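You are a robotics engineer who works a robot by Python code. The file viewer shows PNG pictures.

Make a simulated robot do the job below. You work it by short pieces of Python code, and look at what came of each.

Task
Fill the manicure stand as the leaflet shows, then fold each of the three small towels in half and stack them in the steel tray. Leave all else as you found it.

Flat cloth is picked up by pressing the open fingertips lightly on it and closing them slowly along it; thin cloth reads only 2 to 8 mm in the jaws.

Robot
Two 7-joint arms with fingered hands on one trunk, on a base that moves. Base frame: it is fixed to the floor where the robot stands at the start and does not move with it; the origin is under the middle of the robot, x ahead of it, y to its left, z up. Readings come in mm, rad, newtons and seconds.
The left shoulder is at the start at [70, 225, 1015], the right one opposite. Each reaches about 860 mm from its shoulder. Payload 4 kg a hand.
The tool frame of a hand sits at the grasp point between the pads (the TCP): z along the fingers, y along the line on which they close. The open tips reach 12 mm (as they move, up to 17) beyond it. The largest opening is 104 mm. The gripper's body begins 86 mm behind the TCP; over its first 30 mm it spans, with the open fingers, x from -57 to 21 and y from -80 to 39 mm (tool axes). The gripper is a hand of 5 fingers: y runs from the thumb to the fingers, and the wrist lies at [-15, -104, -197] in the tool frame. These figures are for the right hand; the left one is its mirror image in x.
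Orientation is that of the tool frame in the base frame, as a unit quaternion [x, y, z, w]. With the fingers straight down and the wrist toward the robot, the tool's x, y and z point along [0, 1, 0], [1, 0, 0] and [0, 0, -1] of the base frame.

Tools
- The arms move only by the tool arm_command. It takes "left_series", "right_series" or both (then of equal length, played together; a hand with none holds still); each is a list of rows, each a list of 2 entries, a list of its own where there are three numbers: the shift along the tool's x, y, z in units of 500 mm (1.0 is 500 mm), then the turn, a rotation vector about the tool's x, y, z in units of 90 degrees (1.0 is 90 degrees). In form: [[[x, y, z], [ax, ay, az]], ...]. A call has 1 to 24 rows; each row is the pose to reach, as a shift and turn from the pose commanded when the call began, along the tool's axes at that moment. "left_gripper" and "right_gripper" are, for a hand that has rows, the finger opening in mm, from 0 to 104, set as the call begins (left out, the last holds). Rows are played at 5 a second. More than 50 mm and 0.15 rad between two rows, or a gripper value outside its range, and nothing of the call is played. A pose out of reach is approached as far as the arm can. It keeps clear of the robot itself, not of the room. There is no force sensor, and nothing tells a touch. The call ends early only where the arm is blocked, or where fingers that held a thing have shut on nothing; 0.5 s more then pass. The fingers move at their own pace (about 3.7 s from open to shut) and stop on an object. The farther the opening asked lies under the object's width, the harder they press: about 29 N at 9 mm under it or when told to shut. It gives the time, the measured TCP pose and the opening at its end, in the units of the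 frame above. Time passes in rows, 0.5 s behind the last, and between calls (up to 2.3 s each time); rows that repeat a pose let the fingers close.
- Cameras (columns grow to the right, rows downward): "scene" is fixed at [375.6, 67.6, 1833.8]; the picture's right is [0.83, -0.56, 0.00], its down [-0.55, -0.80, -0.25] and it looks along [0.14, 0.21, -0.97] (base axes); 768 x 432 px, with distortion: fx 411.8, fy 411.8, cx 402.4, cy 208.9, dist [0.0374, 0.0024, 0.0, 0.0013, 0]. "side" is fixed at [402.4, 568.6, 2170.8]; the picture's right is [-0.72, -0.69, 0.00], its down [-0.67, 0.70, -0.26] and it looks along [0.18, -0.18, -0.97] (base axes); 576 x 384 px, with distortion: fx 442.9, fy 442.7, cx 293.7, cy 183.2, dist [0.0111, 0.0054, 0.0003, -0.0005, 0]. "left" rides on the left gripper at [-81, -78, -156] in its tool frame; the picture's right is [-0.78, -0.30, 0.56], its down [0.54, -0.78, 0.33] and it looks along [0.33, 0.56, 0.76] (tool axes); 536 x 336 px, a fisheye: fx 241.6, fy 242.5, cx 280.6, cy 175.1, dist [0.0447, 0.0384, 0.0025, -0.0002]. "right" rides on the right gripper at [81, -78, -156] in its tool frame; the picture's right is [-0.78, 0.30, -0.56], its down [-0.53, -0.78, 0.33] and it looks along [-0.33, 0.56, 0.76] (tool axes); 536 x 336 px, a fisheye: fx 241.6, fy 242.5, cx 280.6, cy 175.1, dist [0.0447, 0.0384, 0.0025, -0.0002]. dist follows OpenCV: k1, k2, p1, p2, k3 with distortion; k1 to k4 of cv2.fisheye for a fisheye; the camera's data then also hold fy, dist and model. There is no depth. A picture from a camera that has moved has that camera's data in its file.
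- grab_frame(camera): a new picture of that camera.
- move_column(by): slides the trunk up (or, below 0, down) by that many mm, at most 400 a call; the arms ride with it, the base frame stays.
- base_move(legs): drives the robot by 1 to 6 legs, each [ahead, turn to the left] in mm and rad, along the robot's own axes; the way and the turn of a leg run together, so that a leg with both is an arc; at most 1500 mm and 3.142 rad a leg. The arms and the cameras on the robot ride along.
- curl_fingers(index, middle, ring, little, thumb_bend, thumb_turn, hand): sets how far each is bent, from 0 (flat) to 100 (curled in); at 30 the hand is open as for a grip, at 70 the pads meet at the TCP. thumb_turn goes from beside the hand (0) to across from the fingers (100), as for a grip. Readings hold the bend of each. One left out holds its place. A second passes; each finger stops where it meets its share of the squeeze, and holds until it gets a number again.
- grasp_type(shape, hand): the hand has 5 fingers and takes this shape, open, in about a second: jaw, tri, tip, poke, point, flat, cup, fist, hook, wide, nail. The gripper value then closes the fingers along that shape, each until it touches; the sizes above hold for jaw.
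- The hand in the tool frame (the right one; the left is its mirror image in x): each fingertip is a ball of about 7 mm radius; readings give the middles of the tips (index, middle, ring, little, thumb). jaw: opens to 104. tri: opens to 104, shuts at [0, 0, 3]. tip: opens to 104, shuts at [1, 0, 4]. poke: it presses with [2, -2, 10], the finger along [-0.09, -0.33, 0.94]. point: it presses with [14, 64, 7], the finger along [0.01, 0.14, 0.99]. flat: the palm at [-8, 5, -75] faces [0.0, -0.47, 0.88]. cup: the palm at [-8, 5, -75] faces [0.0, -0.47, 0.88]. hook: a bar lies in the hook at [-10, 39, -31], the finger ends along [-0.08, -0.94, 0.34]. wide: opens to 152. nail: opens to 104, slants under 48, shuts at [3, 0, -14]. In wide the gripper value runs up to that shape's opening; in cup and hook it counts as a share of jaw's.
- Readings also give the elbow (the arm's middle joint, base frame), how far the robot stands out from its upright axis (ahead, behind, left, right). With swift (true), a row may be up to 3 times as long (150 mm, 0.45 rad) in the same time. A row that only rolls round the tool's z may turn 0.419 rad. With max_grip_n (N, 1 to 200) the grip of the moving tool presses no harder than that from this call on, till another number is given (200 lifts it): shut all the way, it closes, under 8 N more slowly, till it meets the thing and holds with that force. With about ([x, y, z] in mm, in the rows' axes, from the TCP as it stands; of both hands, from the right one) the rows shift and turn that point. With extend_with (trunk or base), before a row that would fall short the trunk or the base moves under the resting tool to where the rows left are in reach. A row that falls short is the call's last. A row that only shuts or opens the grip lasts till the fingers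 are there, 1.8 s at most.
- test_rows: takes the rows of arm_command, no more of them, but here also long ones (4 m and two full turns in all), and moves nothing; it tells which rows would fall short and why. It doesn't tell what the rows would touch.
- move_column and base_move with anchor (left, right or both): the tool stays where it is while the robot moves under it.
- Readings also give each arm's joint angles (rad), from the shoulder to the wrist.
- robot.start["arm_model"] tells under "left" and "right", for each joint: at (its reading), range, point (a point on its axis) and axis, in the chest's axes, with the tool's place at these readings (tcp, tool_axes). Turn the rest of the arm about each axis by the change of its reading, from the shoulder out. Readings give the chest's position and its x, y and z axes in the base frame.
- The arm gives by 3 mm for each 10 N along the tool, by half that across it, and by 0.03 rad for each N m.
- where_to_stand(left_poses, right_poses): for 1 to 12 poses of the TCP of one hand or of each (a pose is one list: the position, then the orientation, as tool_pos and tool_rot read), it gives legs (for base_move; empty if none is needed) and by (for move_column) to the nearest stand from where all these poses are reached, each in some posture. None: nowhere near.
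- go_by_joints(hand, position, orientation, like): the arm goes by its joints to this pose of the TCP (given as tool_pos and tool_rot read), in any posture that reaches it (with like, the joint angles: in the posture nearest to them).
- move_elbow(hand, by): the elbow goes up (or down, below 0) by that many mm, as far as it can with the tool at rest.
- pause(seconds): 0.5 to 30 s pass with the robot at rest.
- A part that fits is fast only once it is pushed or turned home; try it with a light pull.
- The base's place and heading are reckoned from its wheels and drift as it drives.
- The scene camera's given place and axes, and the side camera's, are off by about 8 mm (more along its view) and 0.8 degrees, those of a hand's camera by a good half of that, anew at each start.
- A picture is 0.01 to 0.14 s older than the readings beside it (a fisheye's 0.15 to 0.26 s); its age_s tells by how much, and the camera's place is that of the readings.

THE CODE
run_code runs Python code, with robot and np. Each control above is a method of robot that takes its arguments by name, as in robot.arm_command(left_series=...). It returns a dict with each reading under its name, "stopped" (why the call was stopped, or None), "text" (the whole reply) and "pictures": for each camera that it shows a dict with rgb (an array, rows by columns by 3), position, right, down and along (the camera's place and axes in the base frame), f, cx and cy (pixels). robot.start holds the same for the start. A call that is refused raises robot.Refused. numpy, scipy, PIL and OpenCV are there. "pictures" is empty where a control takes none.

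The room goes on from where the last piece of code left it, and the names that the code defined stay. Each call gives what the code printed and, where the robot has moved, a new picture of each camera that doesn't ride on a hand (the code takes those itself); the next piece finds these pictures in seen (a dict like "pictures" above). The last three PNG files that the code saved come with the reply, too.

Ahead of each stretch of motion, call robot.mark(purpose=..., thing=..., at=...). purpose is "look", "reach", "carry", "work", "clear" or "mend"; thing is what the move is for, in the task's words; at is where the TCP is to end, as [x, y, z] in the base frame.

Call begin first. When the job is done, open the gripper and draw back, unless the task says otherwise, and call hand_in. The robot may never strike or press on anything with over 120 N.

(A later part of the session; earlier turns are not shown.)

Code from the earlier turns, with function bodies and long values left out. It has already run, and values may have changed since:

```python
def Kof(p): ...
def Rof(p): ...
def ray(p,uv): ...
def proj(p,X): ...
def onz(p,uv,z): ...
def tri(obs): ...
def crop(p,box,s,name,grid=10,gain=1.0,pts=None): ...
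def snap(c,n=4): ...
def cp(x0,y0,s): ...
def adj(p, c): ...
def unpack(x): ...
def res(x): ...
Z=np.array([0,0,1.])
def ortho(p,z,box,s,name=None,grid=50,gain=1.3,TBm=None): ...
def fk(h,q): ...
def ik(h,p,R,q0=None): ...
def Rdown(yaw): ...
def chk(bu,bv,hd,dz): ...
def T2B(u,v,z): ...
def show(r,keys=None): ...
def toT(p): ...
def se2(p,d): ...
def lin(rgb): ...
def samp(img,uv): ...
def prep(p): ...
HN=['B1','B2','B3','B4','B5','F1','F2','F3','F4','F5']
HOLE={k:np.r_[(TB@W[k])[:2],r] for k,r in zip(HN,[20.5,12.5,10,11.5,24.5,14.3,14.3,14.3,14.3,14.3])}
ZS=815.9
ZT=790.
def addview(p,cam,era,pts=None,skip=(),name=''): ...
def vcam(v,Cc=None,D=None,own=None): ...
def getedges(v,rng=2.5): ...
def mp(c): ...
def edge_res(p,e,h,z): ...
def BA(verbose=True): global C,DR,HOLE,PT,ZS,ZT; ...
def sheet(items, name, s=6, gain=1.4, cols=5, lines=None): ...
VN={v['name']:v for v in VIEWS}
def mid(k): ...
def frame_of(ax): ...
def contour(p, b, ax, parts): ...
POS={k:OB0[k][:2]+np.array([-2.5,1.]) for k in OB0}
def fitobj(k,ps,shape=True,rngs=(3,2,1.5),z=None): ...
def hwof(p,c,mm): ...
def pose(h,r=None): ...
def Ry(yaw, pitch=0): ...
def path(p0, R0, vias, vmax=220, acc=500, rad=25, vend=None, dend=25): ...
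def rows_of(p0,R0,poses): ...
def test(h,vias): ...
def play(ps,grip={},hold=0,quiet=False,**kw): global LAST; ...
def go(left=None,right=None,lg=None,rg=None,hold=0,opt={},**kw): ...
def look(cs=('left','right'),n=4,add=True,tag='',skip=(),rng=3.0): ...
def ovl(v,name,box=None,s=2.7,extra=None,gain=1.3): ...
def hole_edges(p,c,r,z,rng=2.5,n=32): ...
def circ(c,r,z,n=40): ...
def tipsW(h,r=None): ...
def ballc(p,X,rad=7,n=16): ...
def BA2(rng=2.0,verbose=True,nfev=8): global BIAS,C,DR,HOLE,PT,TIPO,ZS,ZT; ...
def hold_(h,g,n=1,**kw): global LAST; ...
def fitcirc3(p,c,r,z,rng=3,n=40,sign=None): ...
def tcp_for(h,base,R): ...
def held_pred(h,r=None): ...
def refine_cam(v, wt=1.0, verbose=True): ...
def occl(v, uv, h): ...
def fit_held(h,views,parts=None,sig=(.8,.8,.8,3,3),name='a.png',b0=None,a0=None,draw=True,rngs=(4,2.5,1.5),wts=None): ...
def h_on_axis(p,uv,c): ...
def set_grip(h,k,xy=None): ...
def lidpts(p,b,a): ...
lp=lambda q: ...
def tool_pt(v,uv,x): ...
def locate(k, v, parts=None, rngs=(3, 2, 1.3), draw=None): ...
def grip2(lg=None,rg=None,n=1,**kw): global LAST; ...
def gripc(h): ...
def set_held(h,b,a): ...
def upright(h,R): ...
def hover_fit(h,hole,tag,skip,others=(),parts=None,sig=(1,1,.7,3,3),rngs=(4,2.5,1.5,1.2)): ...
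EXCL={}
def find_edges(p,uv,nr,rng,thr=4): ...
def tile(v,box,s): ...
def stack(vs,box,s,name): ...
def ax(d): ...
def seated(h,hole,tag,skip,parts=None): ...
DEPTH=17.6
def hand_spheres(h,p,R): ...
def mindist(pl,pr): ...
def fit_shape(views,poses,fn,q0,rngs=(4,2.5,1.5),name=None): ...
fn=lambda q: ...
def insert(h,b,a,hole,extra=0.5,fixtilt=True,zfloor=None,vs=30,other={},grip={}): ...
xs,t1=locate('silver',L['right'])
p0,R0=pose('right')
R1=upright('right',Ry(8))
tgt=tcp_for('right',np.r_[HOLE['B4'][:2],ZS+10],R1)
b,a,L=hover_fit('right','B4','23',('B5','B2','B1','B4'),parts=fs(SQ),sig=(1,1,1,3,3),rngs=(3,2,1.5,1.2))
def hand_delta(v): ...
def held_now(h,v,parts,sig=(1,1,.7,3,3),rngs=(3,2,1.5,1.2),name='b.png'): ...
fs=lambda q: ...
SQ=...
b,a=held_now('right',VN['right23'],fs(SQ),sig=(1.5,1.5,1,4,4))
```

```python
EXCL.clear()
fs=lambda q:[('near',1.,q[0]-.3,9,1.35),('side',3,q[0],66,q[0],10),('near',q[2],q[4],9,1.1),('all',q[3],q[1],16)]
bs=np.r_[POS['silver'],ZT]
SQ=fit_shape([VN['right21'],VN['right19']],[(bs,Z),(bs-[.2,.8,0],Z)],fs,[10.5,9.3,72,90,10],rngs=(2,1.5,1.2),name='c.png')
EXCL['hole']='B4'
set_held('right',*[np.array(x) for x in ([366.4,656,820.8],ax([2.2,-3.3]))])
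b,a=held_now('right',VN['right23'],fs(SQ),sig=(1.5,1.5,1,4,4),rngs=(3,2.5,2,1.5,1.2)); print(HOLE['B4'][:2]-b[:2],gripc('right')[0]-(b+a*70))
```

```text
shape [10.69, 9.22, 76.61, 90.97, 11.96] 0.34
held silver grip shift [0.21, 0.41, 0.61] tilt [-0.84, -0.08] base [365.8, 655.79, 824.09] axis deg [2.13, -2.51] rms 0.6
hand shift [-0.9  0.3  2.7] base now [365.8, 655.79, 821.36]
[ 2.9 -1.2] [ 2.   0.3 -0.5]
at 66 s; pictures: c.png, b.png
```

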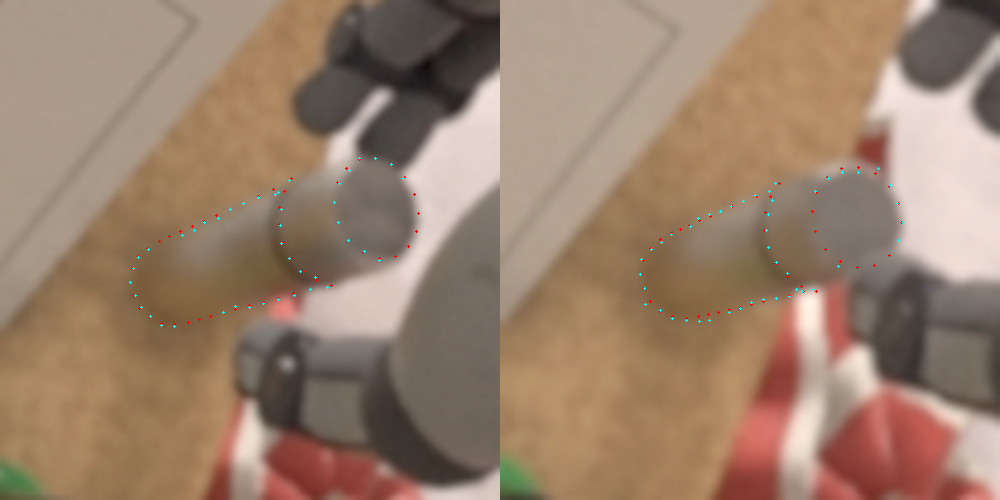

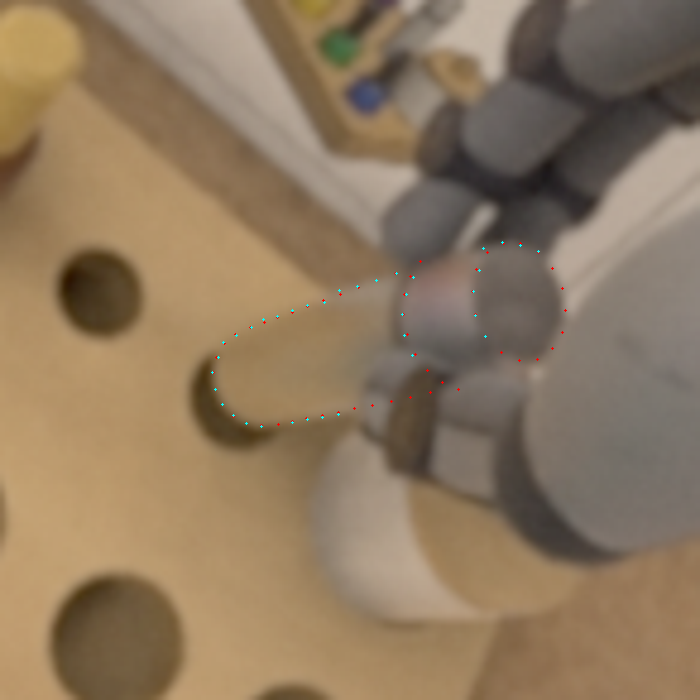

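```python
r=insert('right',np.array([366.0,655.9,821.1]),ax([2.0,-2.5]),HOLE['B4'])
def seated(h,hole,tag,skip,parts):
    EXCL.clear(); L=look([h],tag=tag,skip=skip,add=False,n=6); refine_cam(L[h])
    parts=[(q[0],max(q[1],24),*q[2:]) if q[0]=='side' else q for q in parts if not(q[0]=='near' and q[1]<18)]
    b,a=held_now(h,L[h],parts,sig=(1,1,2,3,3)); print('base over floor',round(b[2]-(ZS-DEPTH),1),'off hole',(b[:2]-HOLE[hole][:2]).round(1))
    return L
L=seated('right','B4','24',('B5','B2','B1','B4'),fs(SQ))
```

```text
rows 6 t 67.6 stopped None chest [ 274.3   87.4 1145.6]
right [366.8 654.3 867.5] err [0.5 0.4 1.5] rot err deg [0.38, -0.1, -0.05] w 14.9 tips [[7.6, 10.7, 3.3], [-9.0, 15.3, 3.2], [-0.4, -15.3, 2.7]] q [1.02, 0.58, -1.14, 1.87, 0.59, -1.46, 0.96]
["right joints allow a turn about the tool's z of: [2.269, -3.491]"]
right24 own [-0.8 -0.7  0.1  0.1 -0.4 -0.3] rms 0.39 ['B3', 'F1', 'F2', 'F3', 'F4', 'F5']
held silver grip shift [0.75, -0.78, 0.37] tilt [-0.83, 0.56] base [368.36, 653.73, 794.38] axis deg [0.48, 0.5] rms 0.55
hand shift [-0.9  0.1 -0.3] base now [368.36, 653.73, 794.72]
base over floor 1.4 off hole [-0.3 -0.9]
at 68 s; pictures: scene, side, b.png
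```

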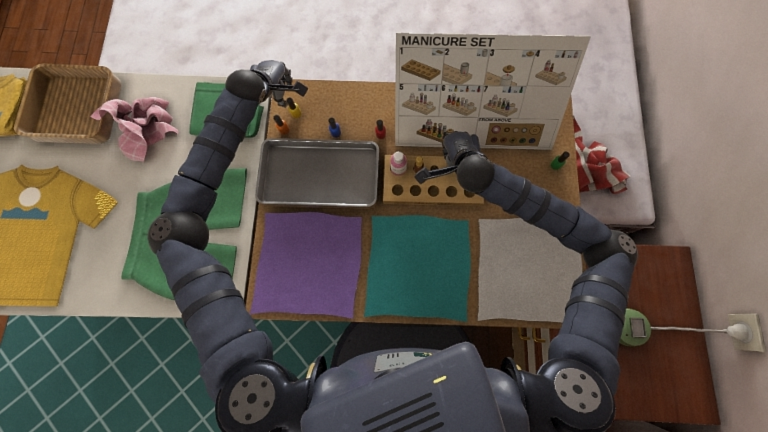

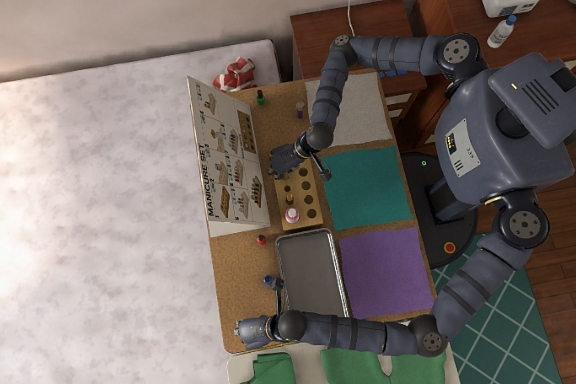

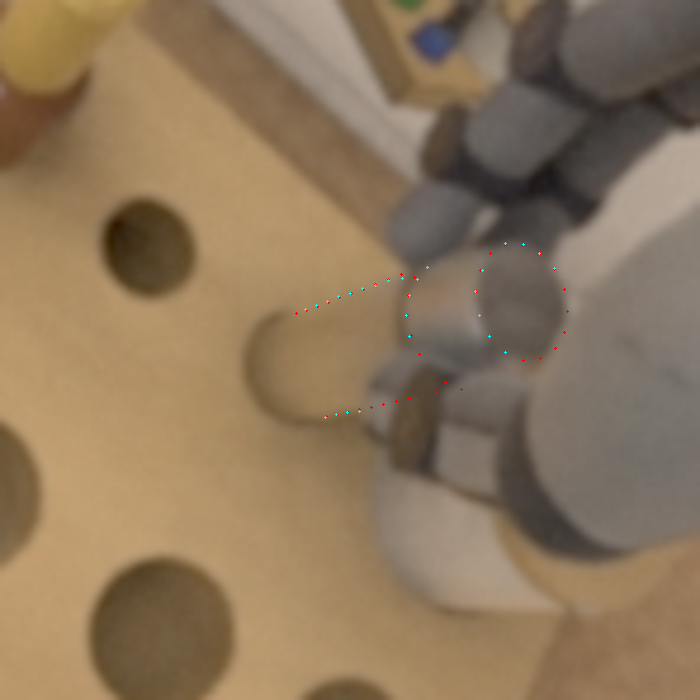

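```python
DEPTH=16.8
robot.mark(purpose='clear',thing='silver tube',at=T2B(574.5,562.3,903).tolist())
r=grip2(rg=32)
POS['brush']=np.array([574.5,562.3])
robot.mark(purpose='reach',thing='brush',at=T2B(*POS['brush'],903).tolist())
p0,R0=pose('right')
r=go(right=[(p0+[0,0,62],R0,30),((560,568,930),Ry(40),30),((*POS['brush'],903),Ry(40))],rg=44,hold=1,opt=dict(vmax=200,vend=70,dend=12))
L=look(['right'],tag='25',skip=('B1','B2','B4','B5'),add=False,n=8); refine_cam(L['right'])
xb,t1=locate('brush',L['right'],parts=[('near',1.,8.2,9),('side',3,8.5,48,8.5,10)]); sheet([t1,t1[:3]],'a.png',s=700,gain=1.3)
ovl(L['right'],'b.png')
```

```text
grip t 69.1 None right [367.  654.2 866.3] w 31.3 tips [[8.1, 22.5, 4.4], [-9.8, 22.7, 3.5], [0.0, -24.0, 3.1]]
rows 13 t 71.9 stopped None chest [ 274.6   87.6 1145.5]
right [575.8 562.1 903.2] err [ 1.3 -0.2  0.2] rot err deg [-0.23, 0.11, -0.37] w 43.1 tips [[7.7, 28.9, 4.3], [-9.2, 29.8, 4.3], [-0.1, -29.8, 2.8]] q [0.82, 1.38, -0.88, 2.04, 1.48, -0.95, -0.08]
["right joints allow a turn about the tool's z of: [2.618, -3.142]"]
right25 own [ 0.  -0.9 -1.2  1.1  0.   0.3] rms 0.36 ['B3', 'F1', 'F2', 'F3', 'F4', 'F5']
brush seen at [575.62, 561.1] shift [1.12, -1.2] n 29 / 29 med 0.2
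at 72 s; pictures: scene, side, a.png, b.png
```

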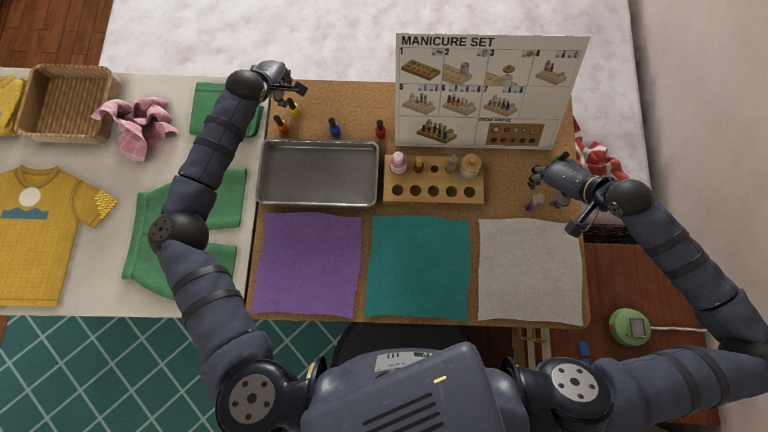

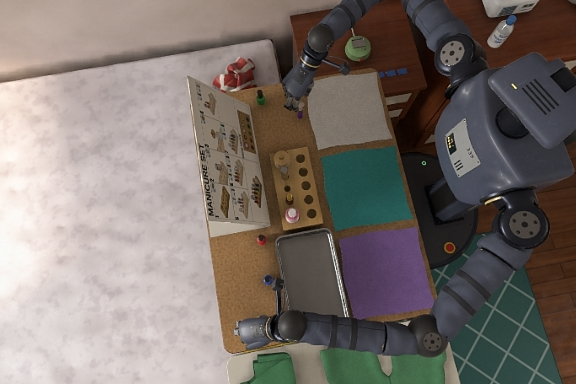

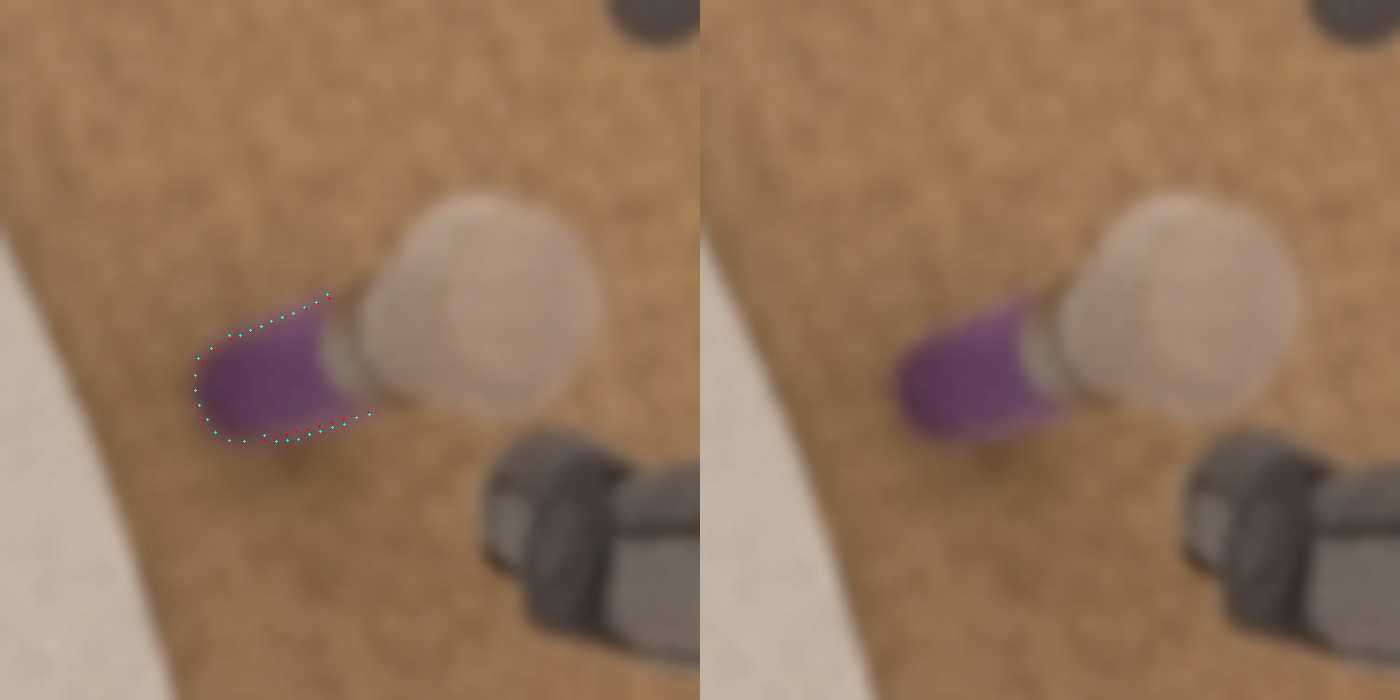

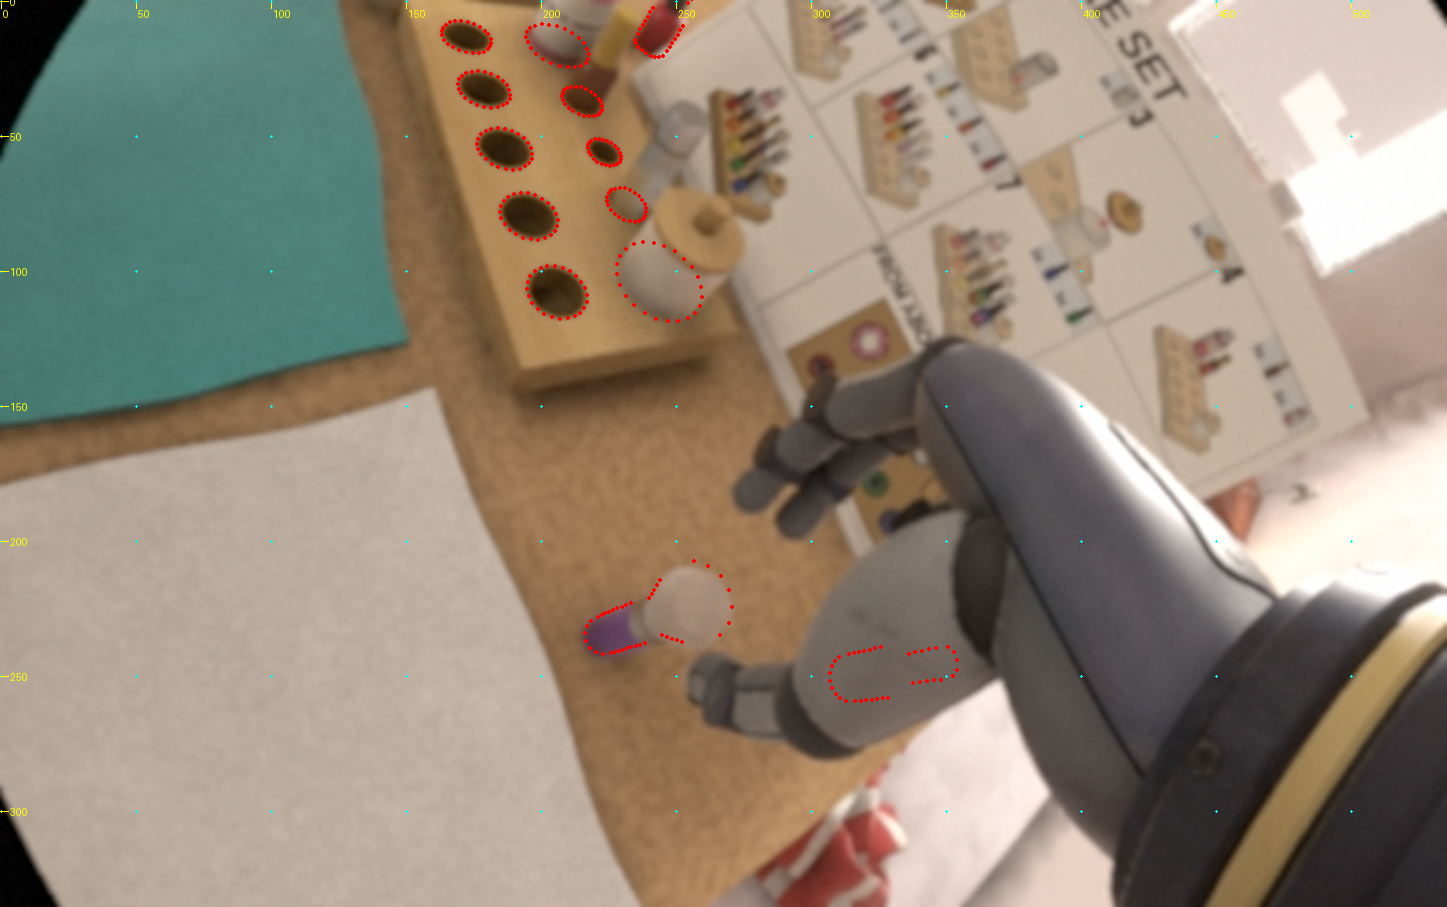

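```python
POS['brush']=np.array([575.5,561.8]); bb=np.r_[POS['brush'],ZT]
fb=lambda q:[('near',1.,q[0]-.3,9,1.35),('side',3,q[0],q[1]-2,q[0],10),('near',q[1],q[0]+.2,7,1.0),('near',q[2],9.,7,1.0),('far',q[4],q[3],13,1.7)]
BQ=fit_shape([VN['right25'],VN['left0']],[(bb,Z),(bb-[1,-.3,0],Z)],fb,[8.6,48,60,13.5,88],rngs=(3,2,1.5,1.2),name='c.png')
fp=lambda q:[('near',1.5,q[0]-.5,11,1.35),('side',4,q[0],34,q[0],7),('near',q[2],q[1],7,1.1),('side',50,q[1],70,q[1],4),('far',q[3],q[4],9,1.5)]
Ll=look(['left'],tag='25',skip=HN,add=False,n=8)
xy,t2=locate('yellow',Ll['left']); by=np.r_[xy,ZT]
PQ=fit_shape([Ll['left'],VN['left8'],VN['left14']],[(by,Z),(np.r_[POS['yellow'],ZT],Z),(np.r_[POS['red'],ZT-2],Z)][:3],fp,[13.4,7.5,45,73.5,7.3],rngs=(3,2,1.5,1.2),name='b.png')
```

```text
shape [8.85, 53.69, 67.06, 11.53, 93.54] 0.21
yellow seen at [-48.69, 819.84] shift [0.61, -0.39] n 38 / 38 med 0.41
shape [14.65, 8.2, 39.45, 72.88, 7.84] 0.28
at 72 s; pictures: c.png, b.png
```

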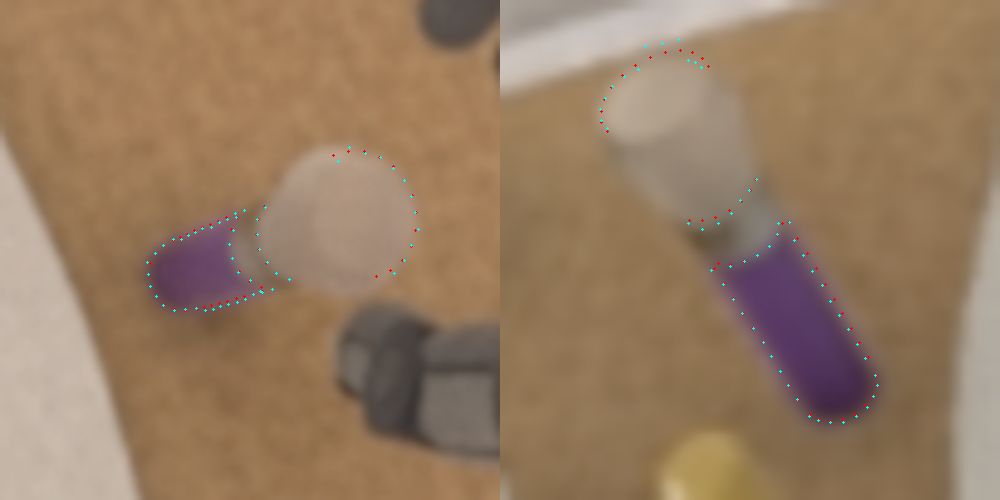

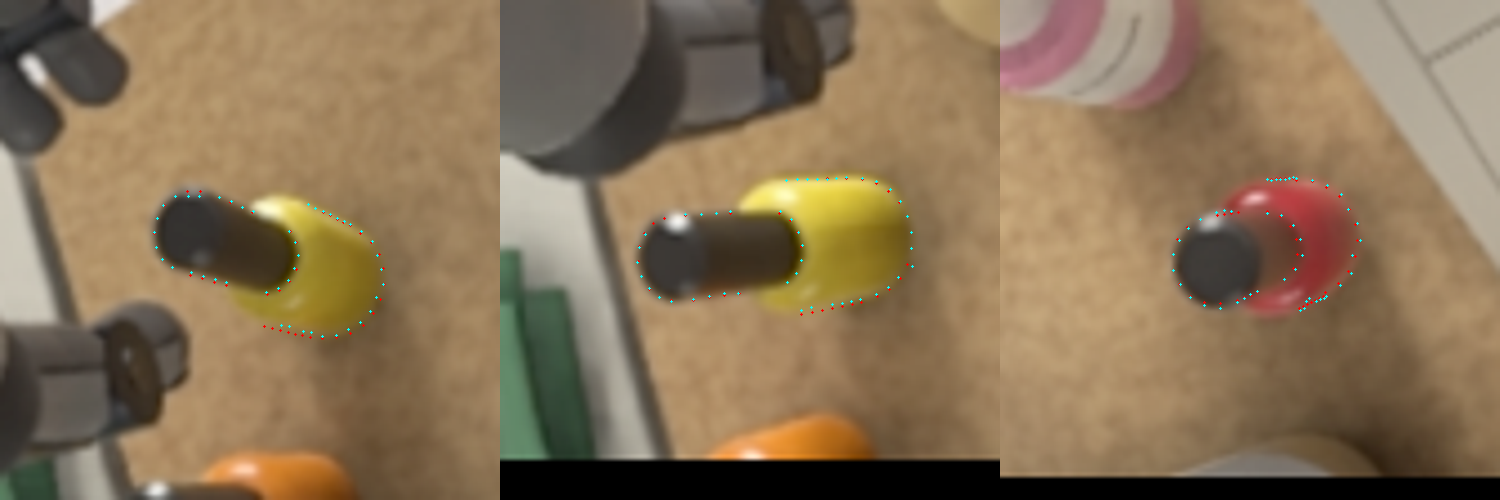

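```python
POS['yellow']=np.array([-49.0,820.0])
robot.mark(purpose='reach',thing='brush (right hand) and yellow polish (left hand)',at=T2B(*POS['brush'],ZT+63.5).tolist())
R=Ry(40)
r=go(left=[((*POS['yellow'],ZT+66.5),Ry(0))],right=[(np.r_[POS['brush'],ZT+63.5]-R[:,1]*1.0,R)],lg=30,opt=dict(vmax=70,acc=200))
L=look(['left','right'],tag='26',skip=('B1','B2','B4','B5'),add=False,n=8); refine_cam(L['right'])
xb,t1=locate('brush',L['right'],parts=fb(BQ)); xy,t2=locate('yellow',L['left'],parts=fp(PQ)); sheet([t1,t2],'a.png',s=650,gain=1.3)
```

```text
rows 6 t 73.5 stopped None chest [ 274.5   87.7 1145.5]
left [-48.4 820.1 848.8] err [ 0.6  0.1 -0.2] rot err deg [-0.36, 0.0, 0.22] w 29.1 tips [[-8.9, 22.0, 4.0], [9.8, 22.4, 4.1], [-0.2, -22.3, 3.3]] q [1.26, 0.65, -1.28, 1.0, 1.08, -0.91, 0.4]
right [574.9 560.9 846.1] err [-1.2 -0.1  0.1] rot err deg [-0.21, 0.27, 0.09] w 43.1 tips [[7.7, 28.9, 4.3], [-9.2, 29.8, 4.3], [-0.1, -29.8, 2.8]] q [0.72, 1.35, -0.94, 2.0, 1.4, -0.82, -0.11]
["left joints allow a turn about the tool's z of: [0.698, -1.222]", "right joints allow a turn about the tool's z of: [2.793, -2.967]"]
right26 own [ 0.   0.2 -1.1  0.4  0.2  0.6] rms 0.3 ['B3', 'F2', 'F3', 'F4', 'F5']
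brush seen at [575.55, 561.6] shift [0.05, -0.2] n 46 / 56 med 0.3
yellow seen at [-48.9, 819.92] shift [0.1, -0.08] n 47 / 49 med 0.27
at 73 s; pictures: scene, side, a.png
```

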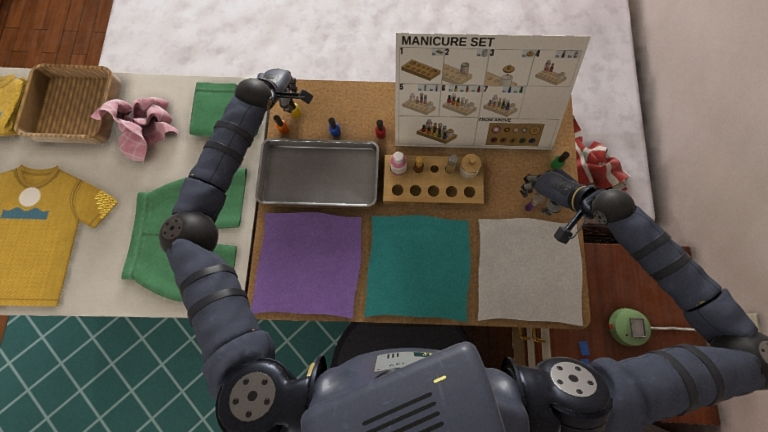

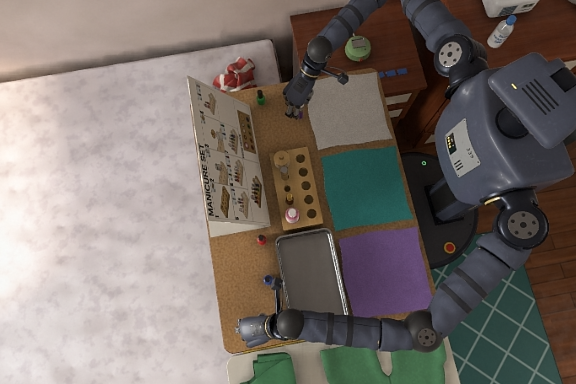

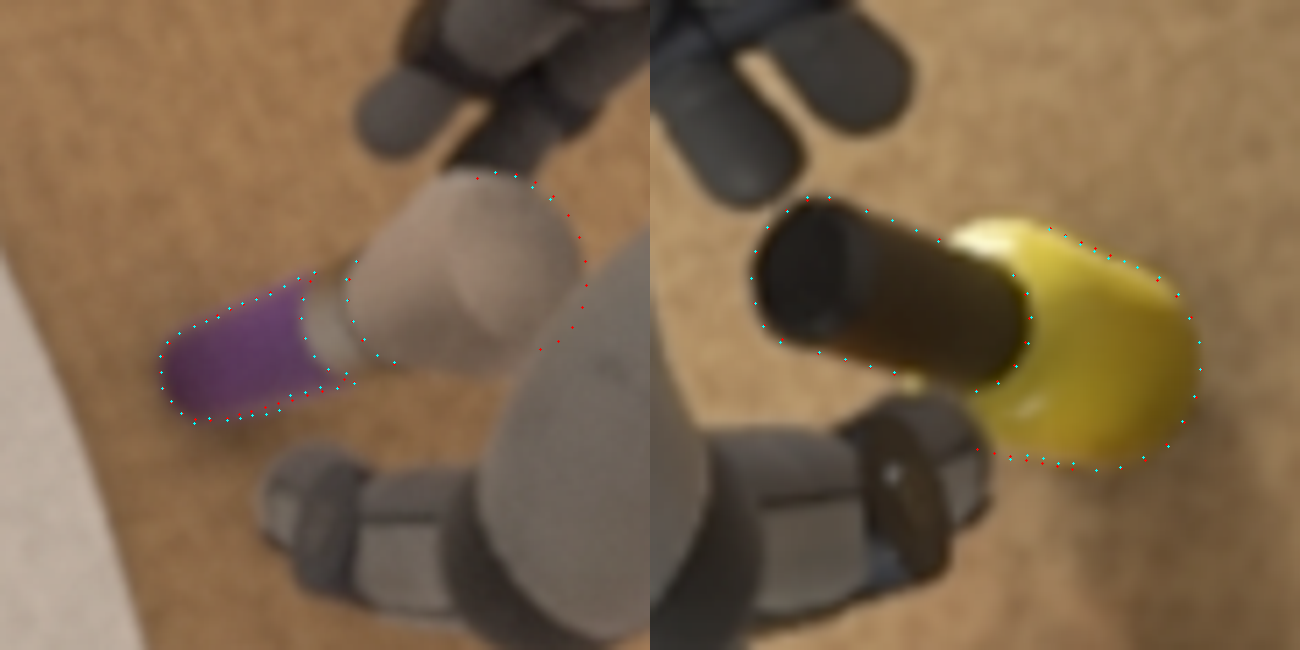

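```python
POS['brush']=xb; POS['yellow']=xy
r=grip2(0,0,max_grip_n=6)
L=look(['left','right'],tag='27',skip=('B1','B2','B4','B5'),add=False,n=8); refine_cam(L['right'])
set_grip('left','yellow'); set_grip('right','brush'); EXCL.clear()
bl,al=held_now('left',L['left'],fp(PQ),sig=(2,2,.3,3,3),name='a.png'); print(gripc('left')[0]-(bl+al*63))
br,ar=held_now('right',L['right'],fb(BQ),sig=(2,2,.3,3,3),name='b.png'); print(gripc('right')[0]-(br+ar*60))
```

```text
grip t 75.4 None left [-48.7 820.1 849.1] w 7.4 tips [[-9.0, 13.0, 3.9], [7.5, 12.1, 4.5], [0.1, -13.4, 3.6]]
grip t 75.4 None right [575.  561.  846.3] w 11.5 tips [[9.0, 11.6, 5.0], [-8.9, 12.8, 4.1], [0.6, -15.8, 2.6]]
right27 own [-0.7  0.4 -0.4 -0.2  0.1  0.3] rms 0.33 ['B3', 'F2', 'F3', 'F4', 'F5']
held yellow grip shift [0.66, 2.48, -0.03] tilt [0.68, 0.22] base [-48.47, 823.14, 782.48] axis deg [0.22, -0.68] rms 0.6
hand shift [ 0. -0.  0.] base now [-48.47, 823.14, 782.48]
[ 0.9 -1.5  0.1]
held brush grip shift [0.79, 1.02, -0.03] tilt [-0.22, -1.14] base [577.71, 561.69, 782.28] axis deg [-1.14, 0.22] rms 0.54
hand shift [ 0.2 -0.7 -0.2] base now [577.71, 561.69, 782.49]
[-0.7 -0.7  0.3]
at 75 s; pictures: scene, side, a.png, b.png
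```

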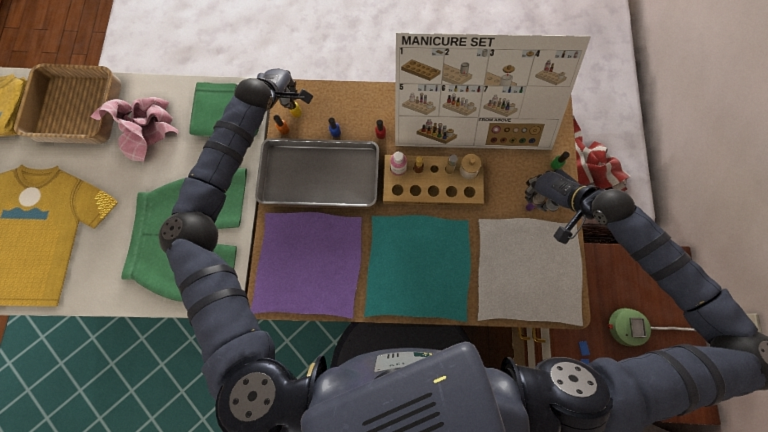

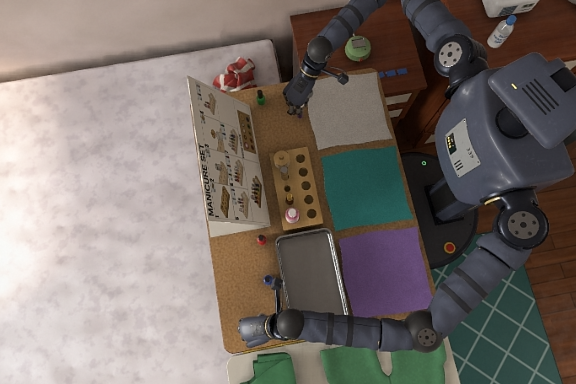

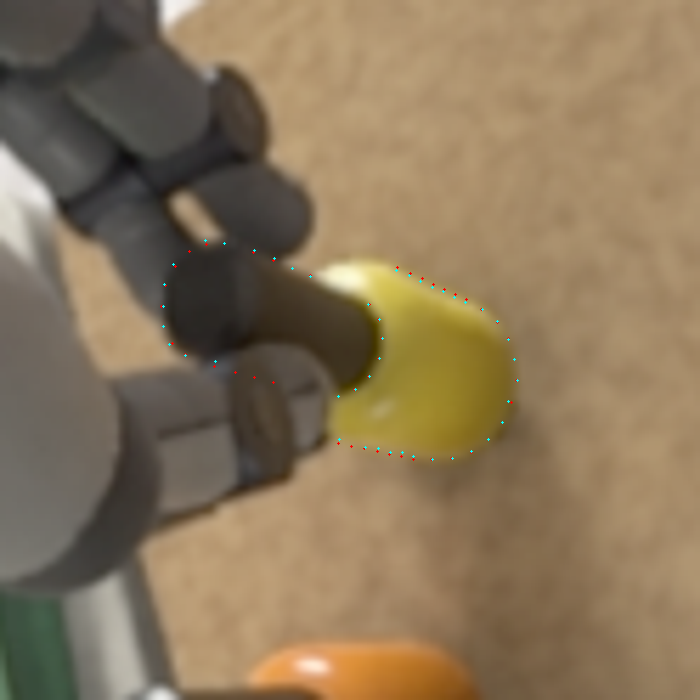

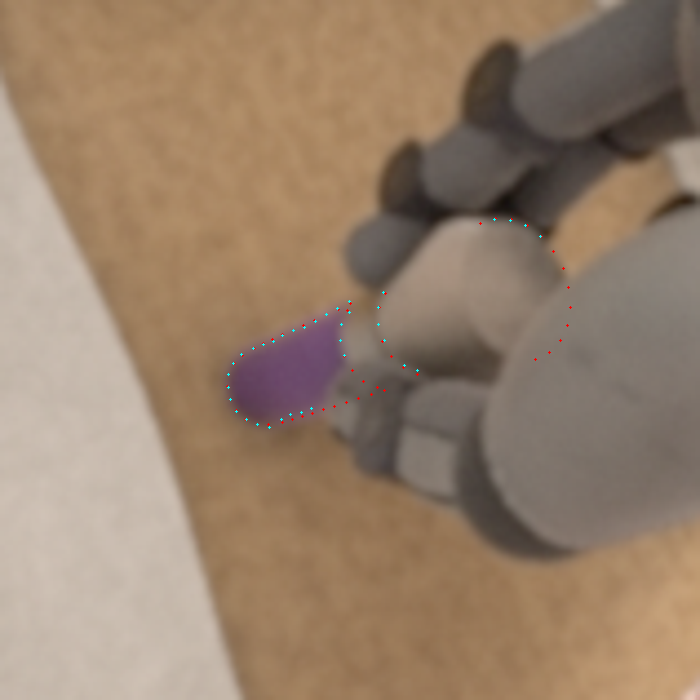

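```python
set_held('left',bl,al); set_held('right',br,ar)
def hover(h,hole,tag,skip,parts,sig=(1.2,1.2,.7,3,3)):
    EXCL['hole']=hole; L=look([h],tag=tag,skip=skip,add=False,n=8); refine_cam(L[h])
    b,a=held_now(h,L[h],parts,sig=sig,rngs=(3,2.5,2,1.5,1.2)); EXCL.clear()
    hg=(gripc(h)[0]-b)@a
    print('to hole',(HOLE[hole][:2]-b[:2]).round(2).tolist(),'above stand',round(b[2]-ZS,1),'finger centre - seen',(gripc(h)[0]-(b+a*hg)).round(1).tolist())
    c=proj(vcam(L[h]),b); ovl(L[h],'a.png',box=(int(c[0]-110),int(c[1]-90),int(c[0]+110),int(c[1]+90)),s=4.5,gain=1.4)
    return b,a
p0,R0=pose('right'); R1=Ry(40); tgt=tcp_for('right',np.r_[HOLE['B3'][:2],ZS+10],R1)
robot.mark(purpose='carry',thing='brush',at=T2B(*(tgt-[0,0,27])).tolist())
r=go(right=[(p0+[0,0,58],R0,30),((350,585,908),R1,45),(tgt+[0,0,18],R1,16),(tgt,R1)],hold=1,opt=dict(vmax=200,vend=45,dend=8))
b,a=hover('right','B3','28',('B1','B2','B3','B4','B5'),fb(BQ))
```

```text
rows 14 t 78.4 stopped None chest [ 274.2   87.7 1145.5]
right [325.8 652.9 882.7] err [-0.8 -1.4 -2. ] rot err deg [-0.02, -0.16, 0.43] w 10.5 tips [[8.4, 9.4, 3.2], [-8.9, 12.8, 4.1], [0.6, -15.8, 2.6]] q [1.05, 0.56, -1.08, 1.76, 0.95, -1.23, 0.35]
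["right joints allow a turn about the tool's z of: [2.793, -2.967]"]
right28 own [ 0.3 -1.2 -0.7  0.5 -0.1  0.4] rms 0.26 ['F1', 'F2', 'F3', 'F4']
held brush grip shift [-0.09, 0.09, 0.11] tilt [-0.44, 1.2] base [326.56, 653.46, 819.85] axis deg [-0.19, 0.52] rms 0.67
hand shift [-0.9  0.1  0.8] base now [326.56, 653.46, 819.0]
to hole [3.0, 1.66] above stand 8.1 finger centre - seen [2.1, -0.2, 0.0]
at 78 s; pictures: scene, side, b.png, a.png
```

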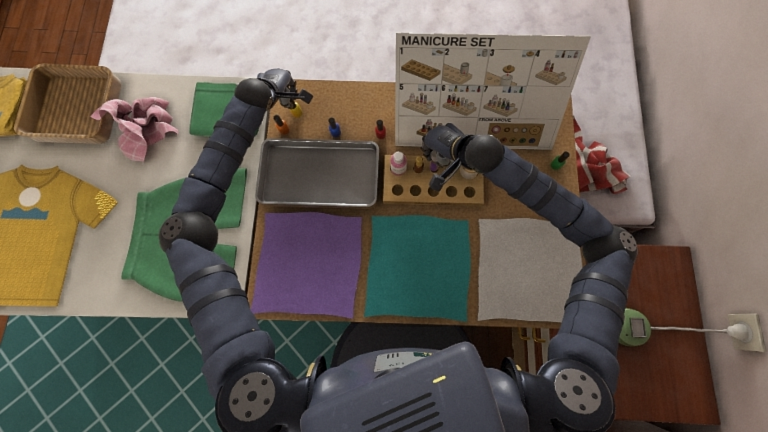

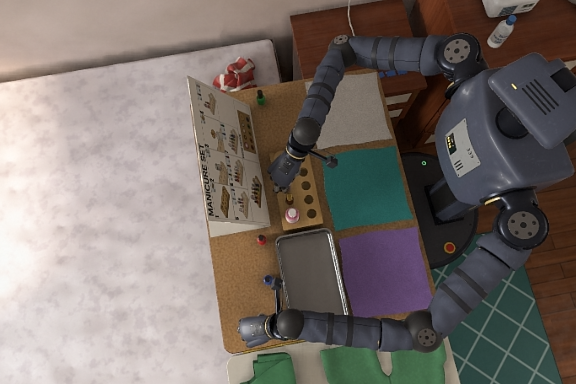

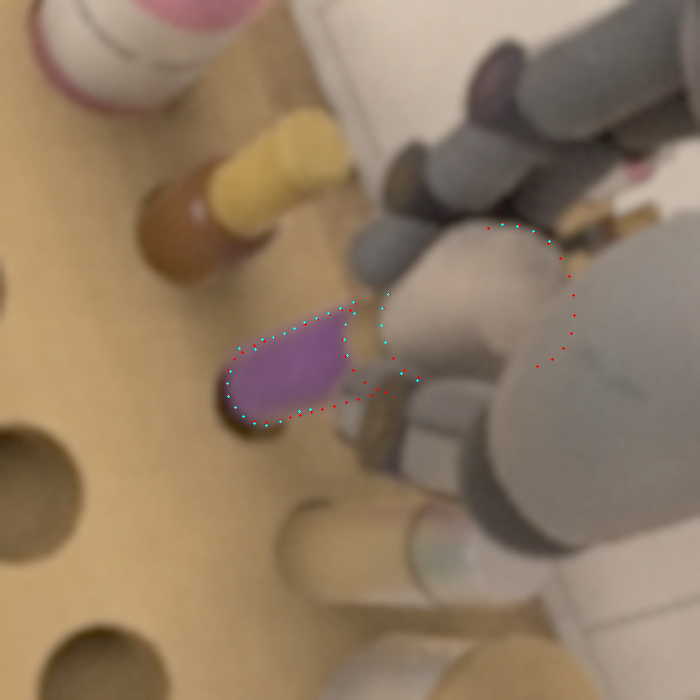

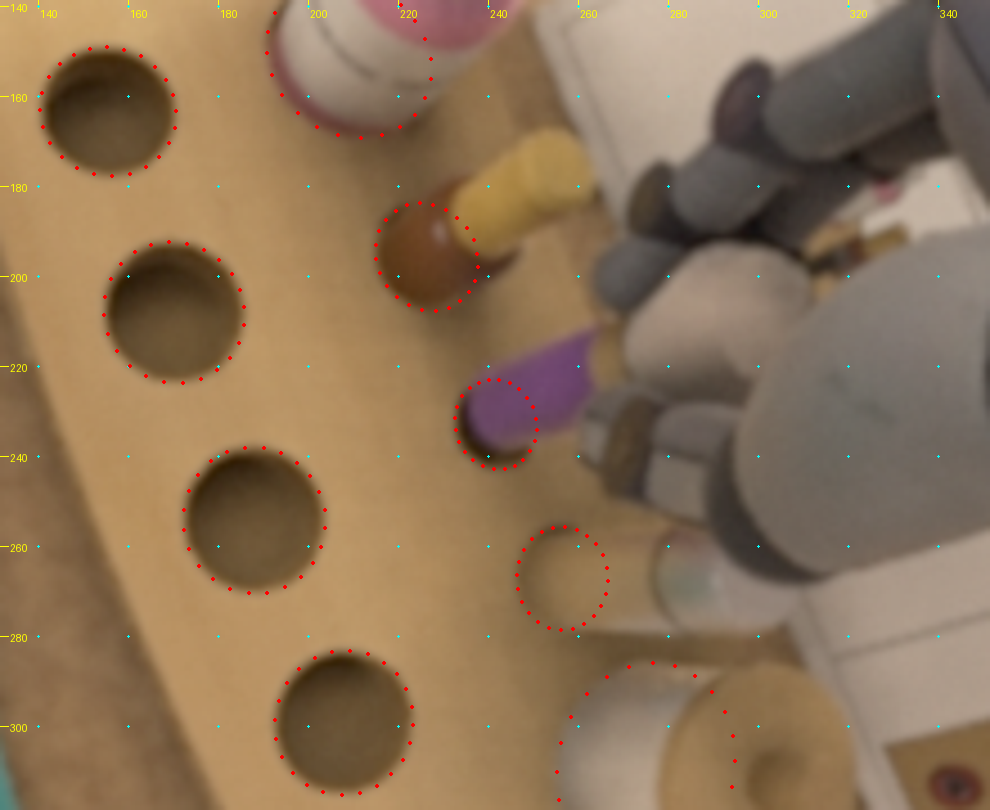

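```python
r=insert('right',b+[0,.3,0],a,HOLE['B3'])
L=seated('right','B3','29',('B1','B2','B3','B4','B5'),fb(BQ))
```

```text
rows 6 t 79.8 stopped None chest [ 274.2   87.6 1145.1]
right [329.5 654.  858.5] err [0.4 0.3 1.2] rot err deg [-0.02, -0.09, -0.11] w 10.5 tips [[8.4, 9.4, 3.2], [-8.9, 12.8, 4.1], [0.6, -15.8, 2.6]] q [1.02, 0.58, -1.11, 1.75, 0.92, -1.16, 0.35]
["right joints allow a turn about the tool's z of: [2.793, -2.967]"]
right29 own [-0.9 -0.6 -0.3  0.2 -0.8  0.3] rms 0.3 ['F1', 'F2', 'F3', 'F4']
held brush grip shift [0.79, -0.4, 0.23] tilt [0.81, -0.11] base [329.98, 654.97, 794.74] axis deg [-0.12, -0.69] rms 0.64
hand shift [-0.9 -0.8 -0.3] base now [329.98, 654.97, 795.05]
base over floor 1.0 off hole [ 0.4 -0.1]
at 80 s; pictures: scene, side, b.png
```

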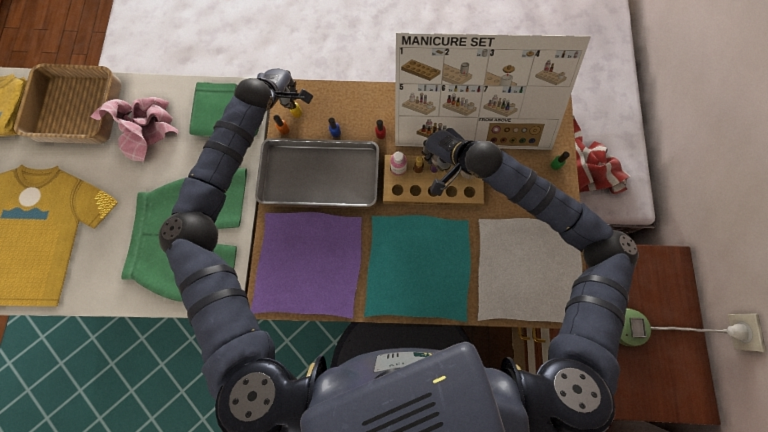

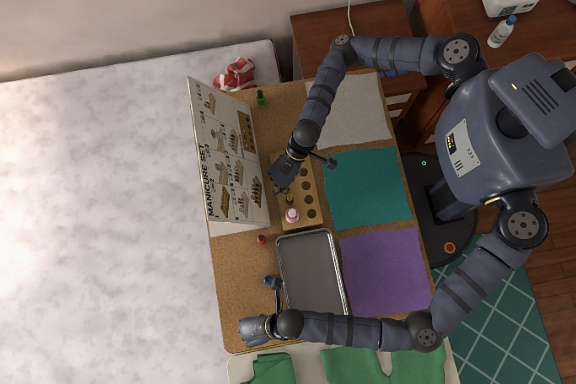

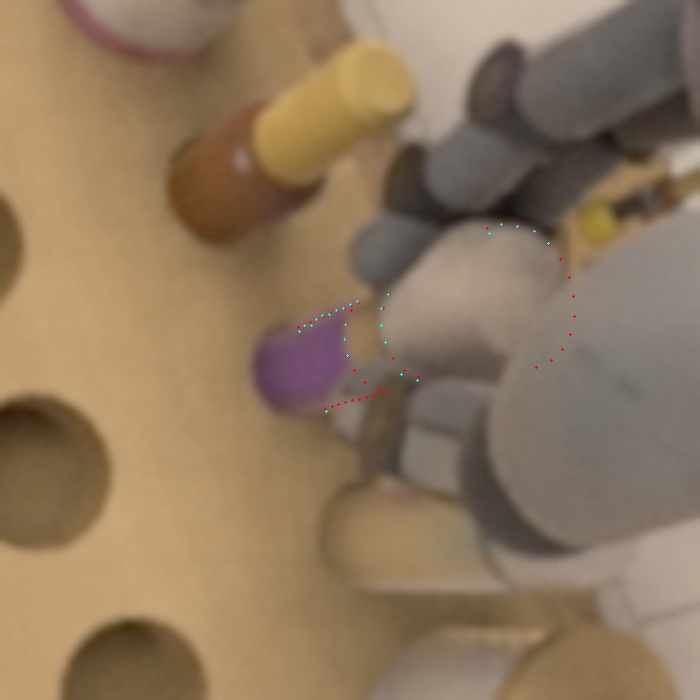

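```python
robot.mark(purpose='clear',thing='brush',at=T2B(*POS['green'],886).tolist())
r=grip2(rg=38)
p0,R0=pose('right'); pr=path(p0,R0,[(p0+[0,0,78],R0,26),((630,672,930),Ry(15),45),((*POS['green'],886),Ry(10))],vmax=220)
p0,R0=pose('left'); R1=Ry(-45); tgt=tcp_for('left',np.r_[HOLE['F3'][:2],ZS+11],R1)
pl=path(p0,R0,[(p0+[0,0,58],R0,30),((-5,712,912),Ry(-10),60),((190,585,915),Ry(-35),70),(tgt+[0,0,22],R1,18),(tgt,R1)],vmax=210,vend=45,dend=8)
print(len(pl),len(pr),mindist(pl,pr)); assert mindist(pl,pr).min()>25
robot.mark(purpose='carry',thing='yellow nail polish',at=T2B(*(tgt-[0,0,28])).tolist())
r=play({'left':pl,'right':pr},hold=1)
BACK=('B1','B2','B3','B4','B5')
b,a=hover('left','F3','30',BACK+('F3',),fp(PQ))
```

```text
grip t 81.5 None right [329.4 653.9 857.7] w 35.6 tips [[8.5, 26.2, 3.6], [-8.8, 26.5, 3.8], [0.2, -27.0, 3.5]]
18 14 [242 241 236 240 262 268 274 280 289 300 313 316 303 269 231 207 203 205]
rows 19 t 85.6 stopped None chest [ 274.4   87.6 1146.2]
left [324.  591.6 886.5] err [-0.4 -1.1 -2. ] rot err deg [0.1, -0.12, -0.42] w 7.4 tips [[-9.4, 11.6, 4.0], [9.0, 11.3, 4.6], [0.1, -12.8, 4.6]] q [1.27, 0.39, -1.42, 1.82, 0.93, -1.13, 0.66]
right [654.2 681.  886.5] err [-0.1 -0.7  0.5] rot err deg [0.09, -0.21, -0.15] w 35.6 tips [[8.5, 26.2, 3.6], [-8.8, 26.5, 3.8], [0.2, -27.0, 3.5]] q [0.91, 1.15, -0.88, 1.65, 1.14, -1.04, 0.27]
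["left joints allow a turn about the tool's z of: [3.142, -2.618]", "right joints allow a turn about the tool's z of: [3.142, -1.92]"]
left30 own [-0.8  0.6 -1.1 -0.1 -0.   0.7] rms 0.28 ['F1', 'F2', 'F4', 'F5']
held yellow grip shift [-1.06, 0.06, -0.31] tilt [-1.45, -1.06] base [325.9, 592.4, 820.51] axis deg [-1.71, 0.45] rms 0.69
hand shift [-0.9 -0.1  0.9] base now [325.9, 592.4, 819.61]
to hole [1.13, 2.59] above stand 8.7 finger centre - seen [1.0, -0.8, 0.0]
at 86 s; pictures: scene, side, b.png, a.png
```

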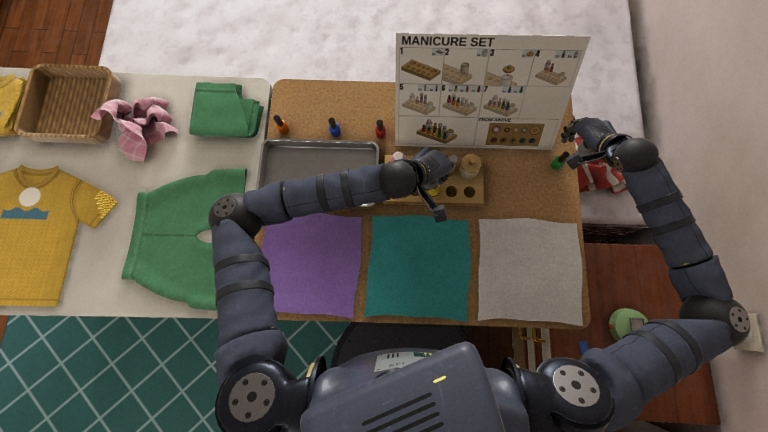

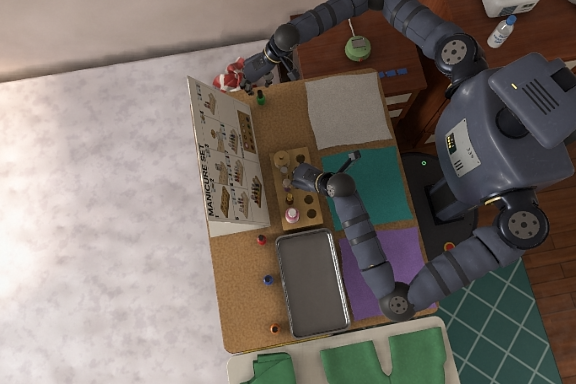

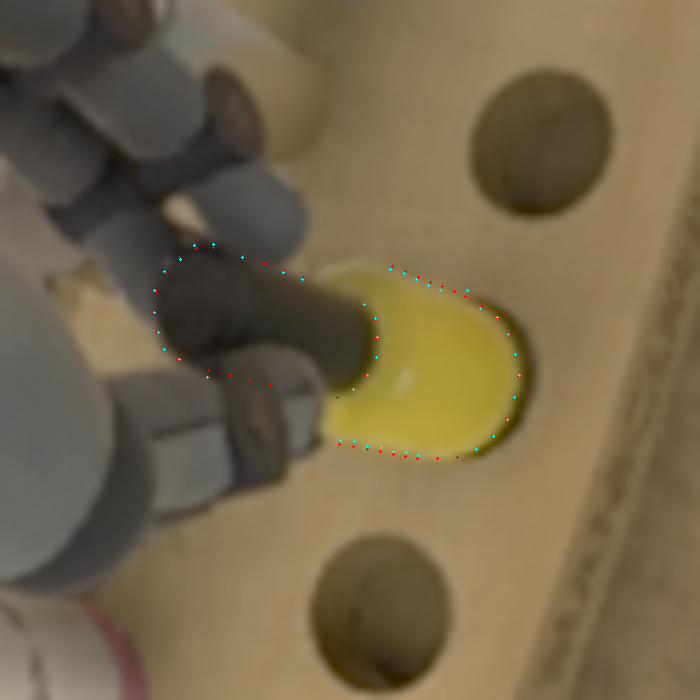

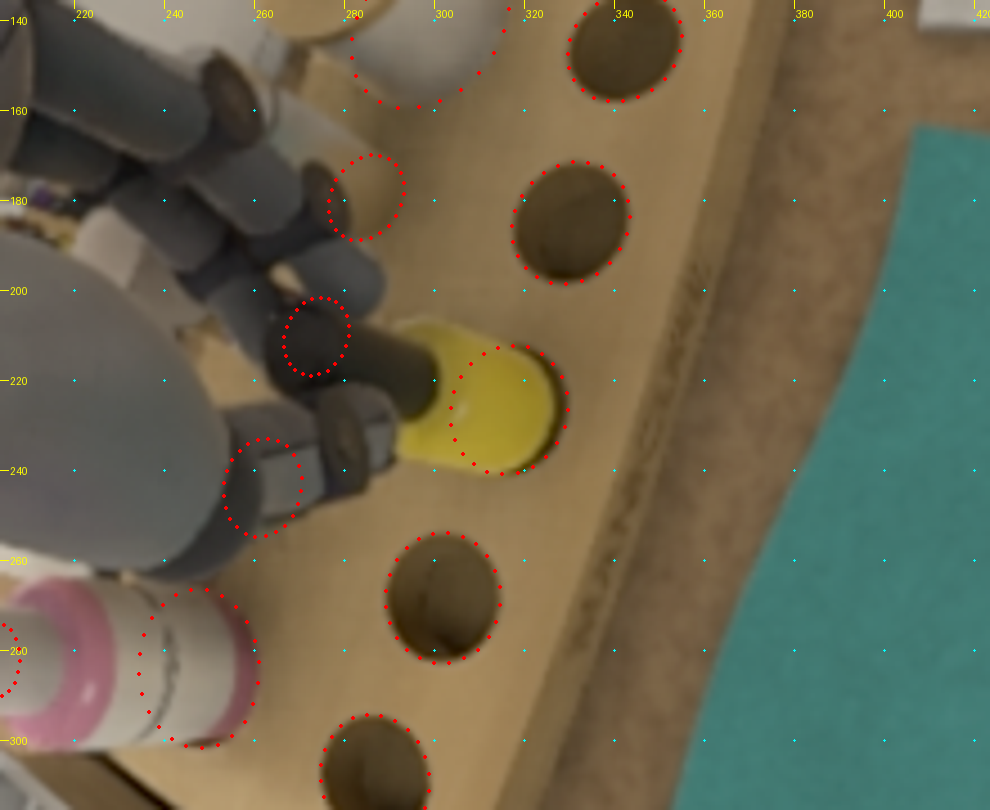

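```python
r=insert('left',b+[0,.3,0],a,HOLE['F3'])
L=seated('left','F3','31',BACK+('F3',),fp(PQ))
```

```text
rows 6 t 87.1 stopped None chest [ 274.5   87.7 1146.2]
left [326.7 593.4 861.2] err [-0.4  0.1  0.7] rot err deg [0.14, -0.15, -0.0] w 7.1 tips [[-9.4, 11.6, 4.0], [9.0, 11.3, 4.6], [0.1, -12.8, 4.6]] q [1.24, 0.36, -1.45, 1.79, 0.87, -1.12, 0.67]
["left joints allow a turn about the tool's z of: [2.618, -2.618]"]
left31 own [-1.1  0.2 -1.2 -0.2 -0.1  0.6] rms 0.31 ['F1', 'F2', 'F4', 'F5']
held yellow grip shift [0.69, 0.45, -1.62] tilt [0.58, -0.59] base [327.37, 596.41, 793.89] axis deg [-0.66, -0.74] rms 0.69
hand shift [-0.7  0.1  1.2] base now [327.37, 596.41, 792.69]
base over floor -1.4 off hole [0.3 1.4]
at 87 s; pictures: scene, side, b.png
```

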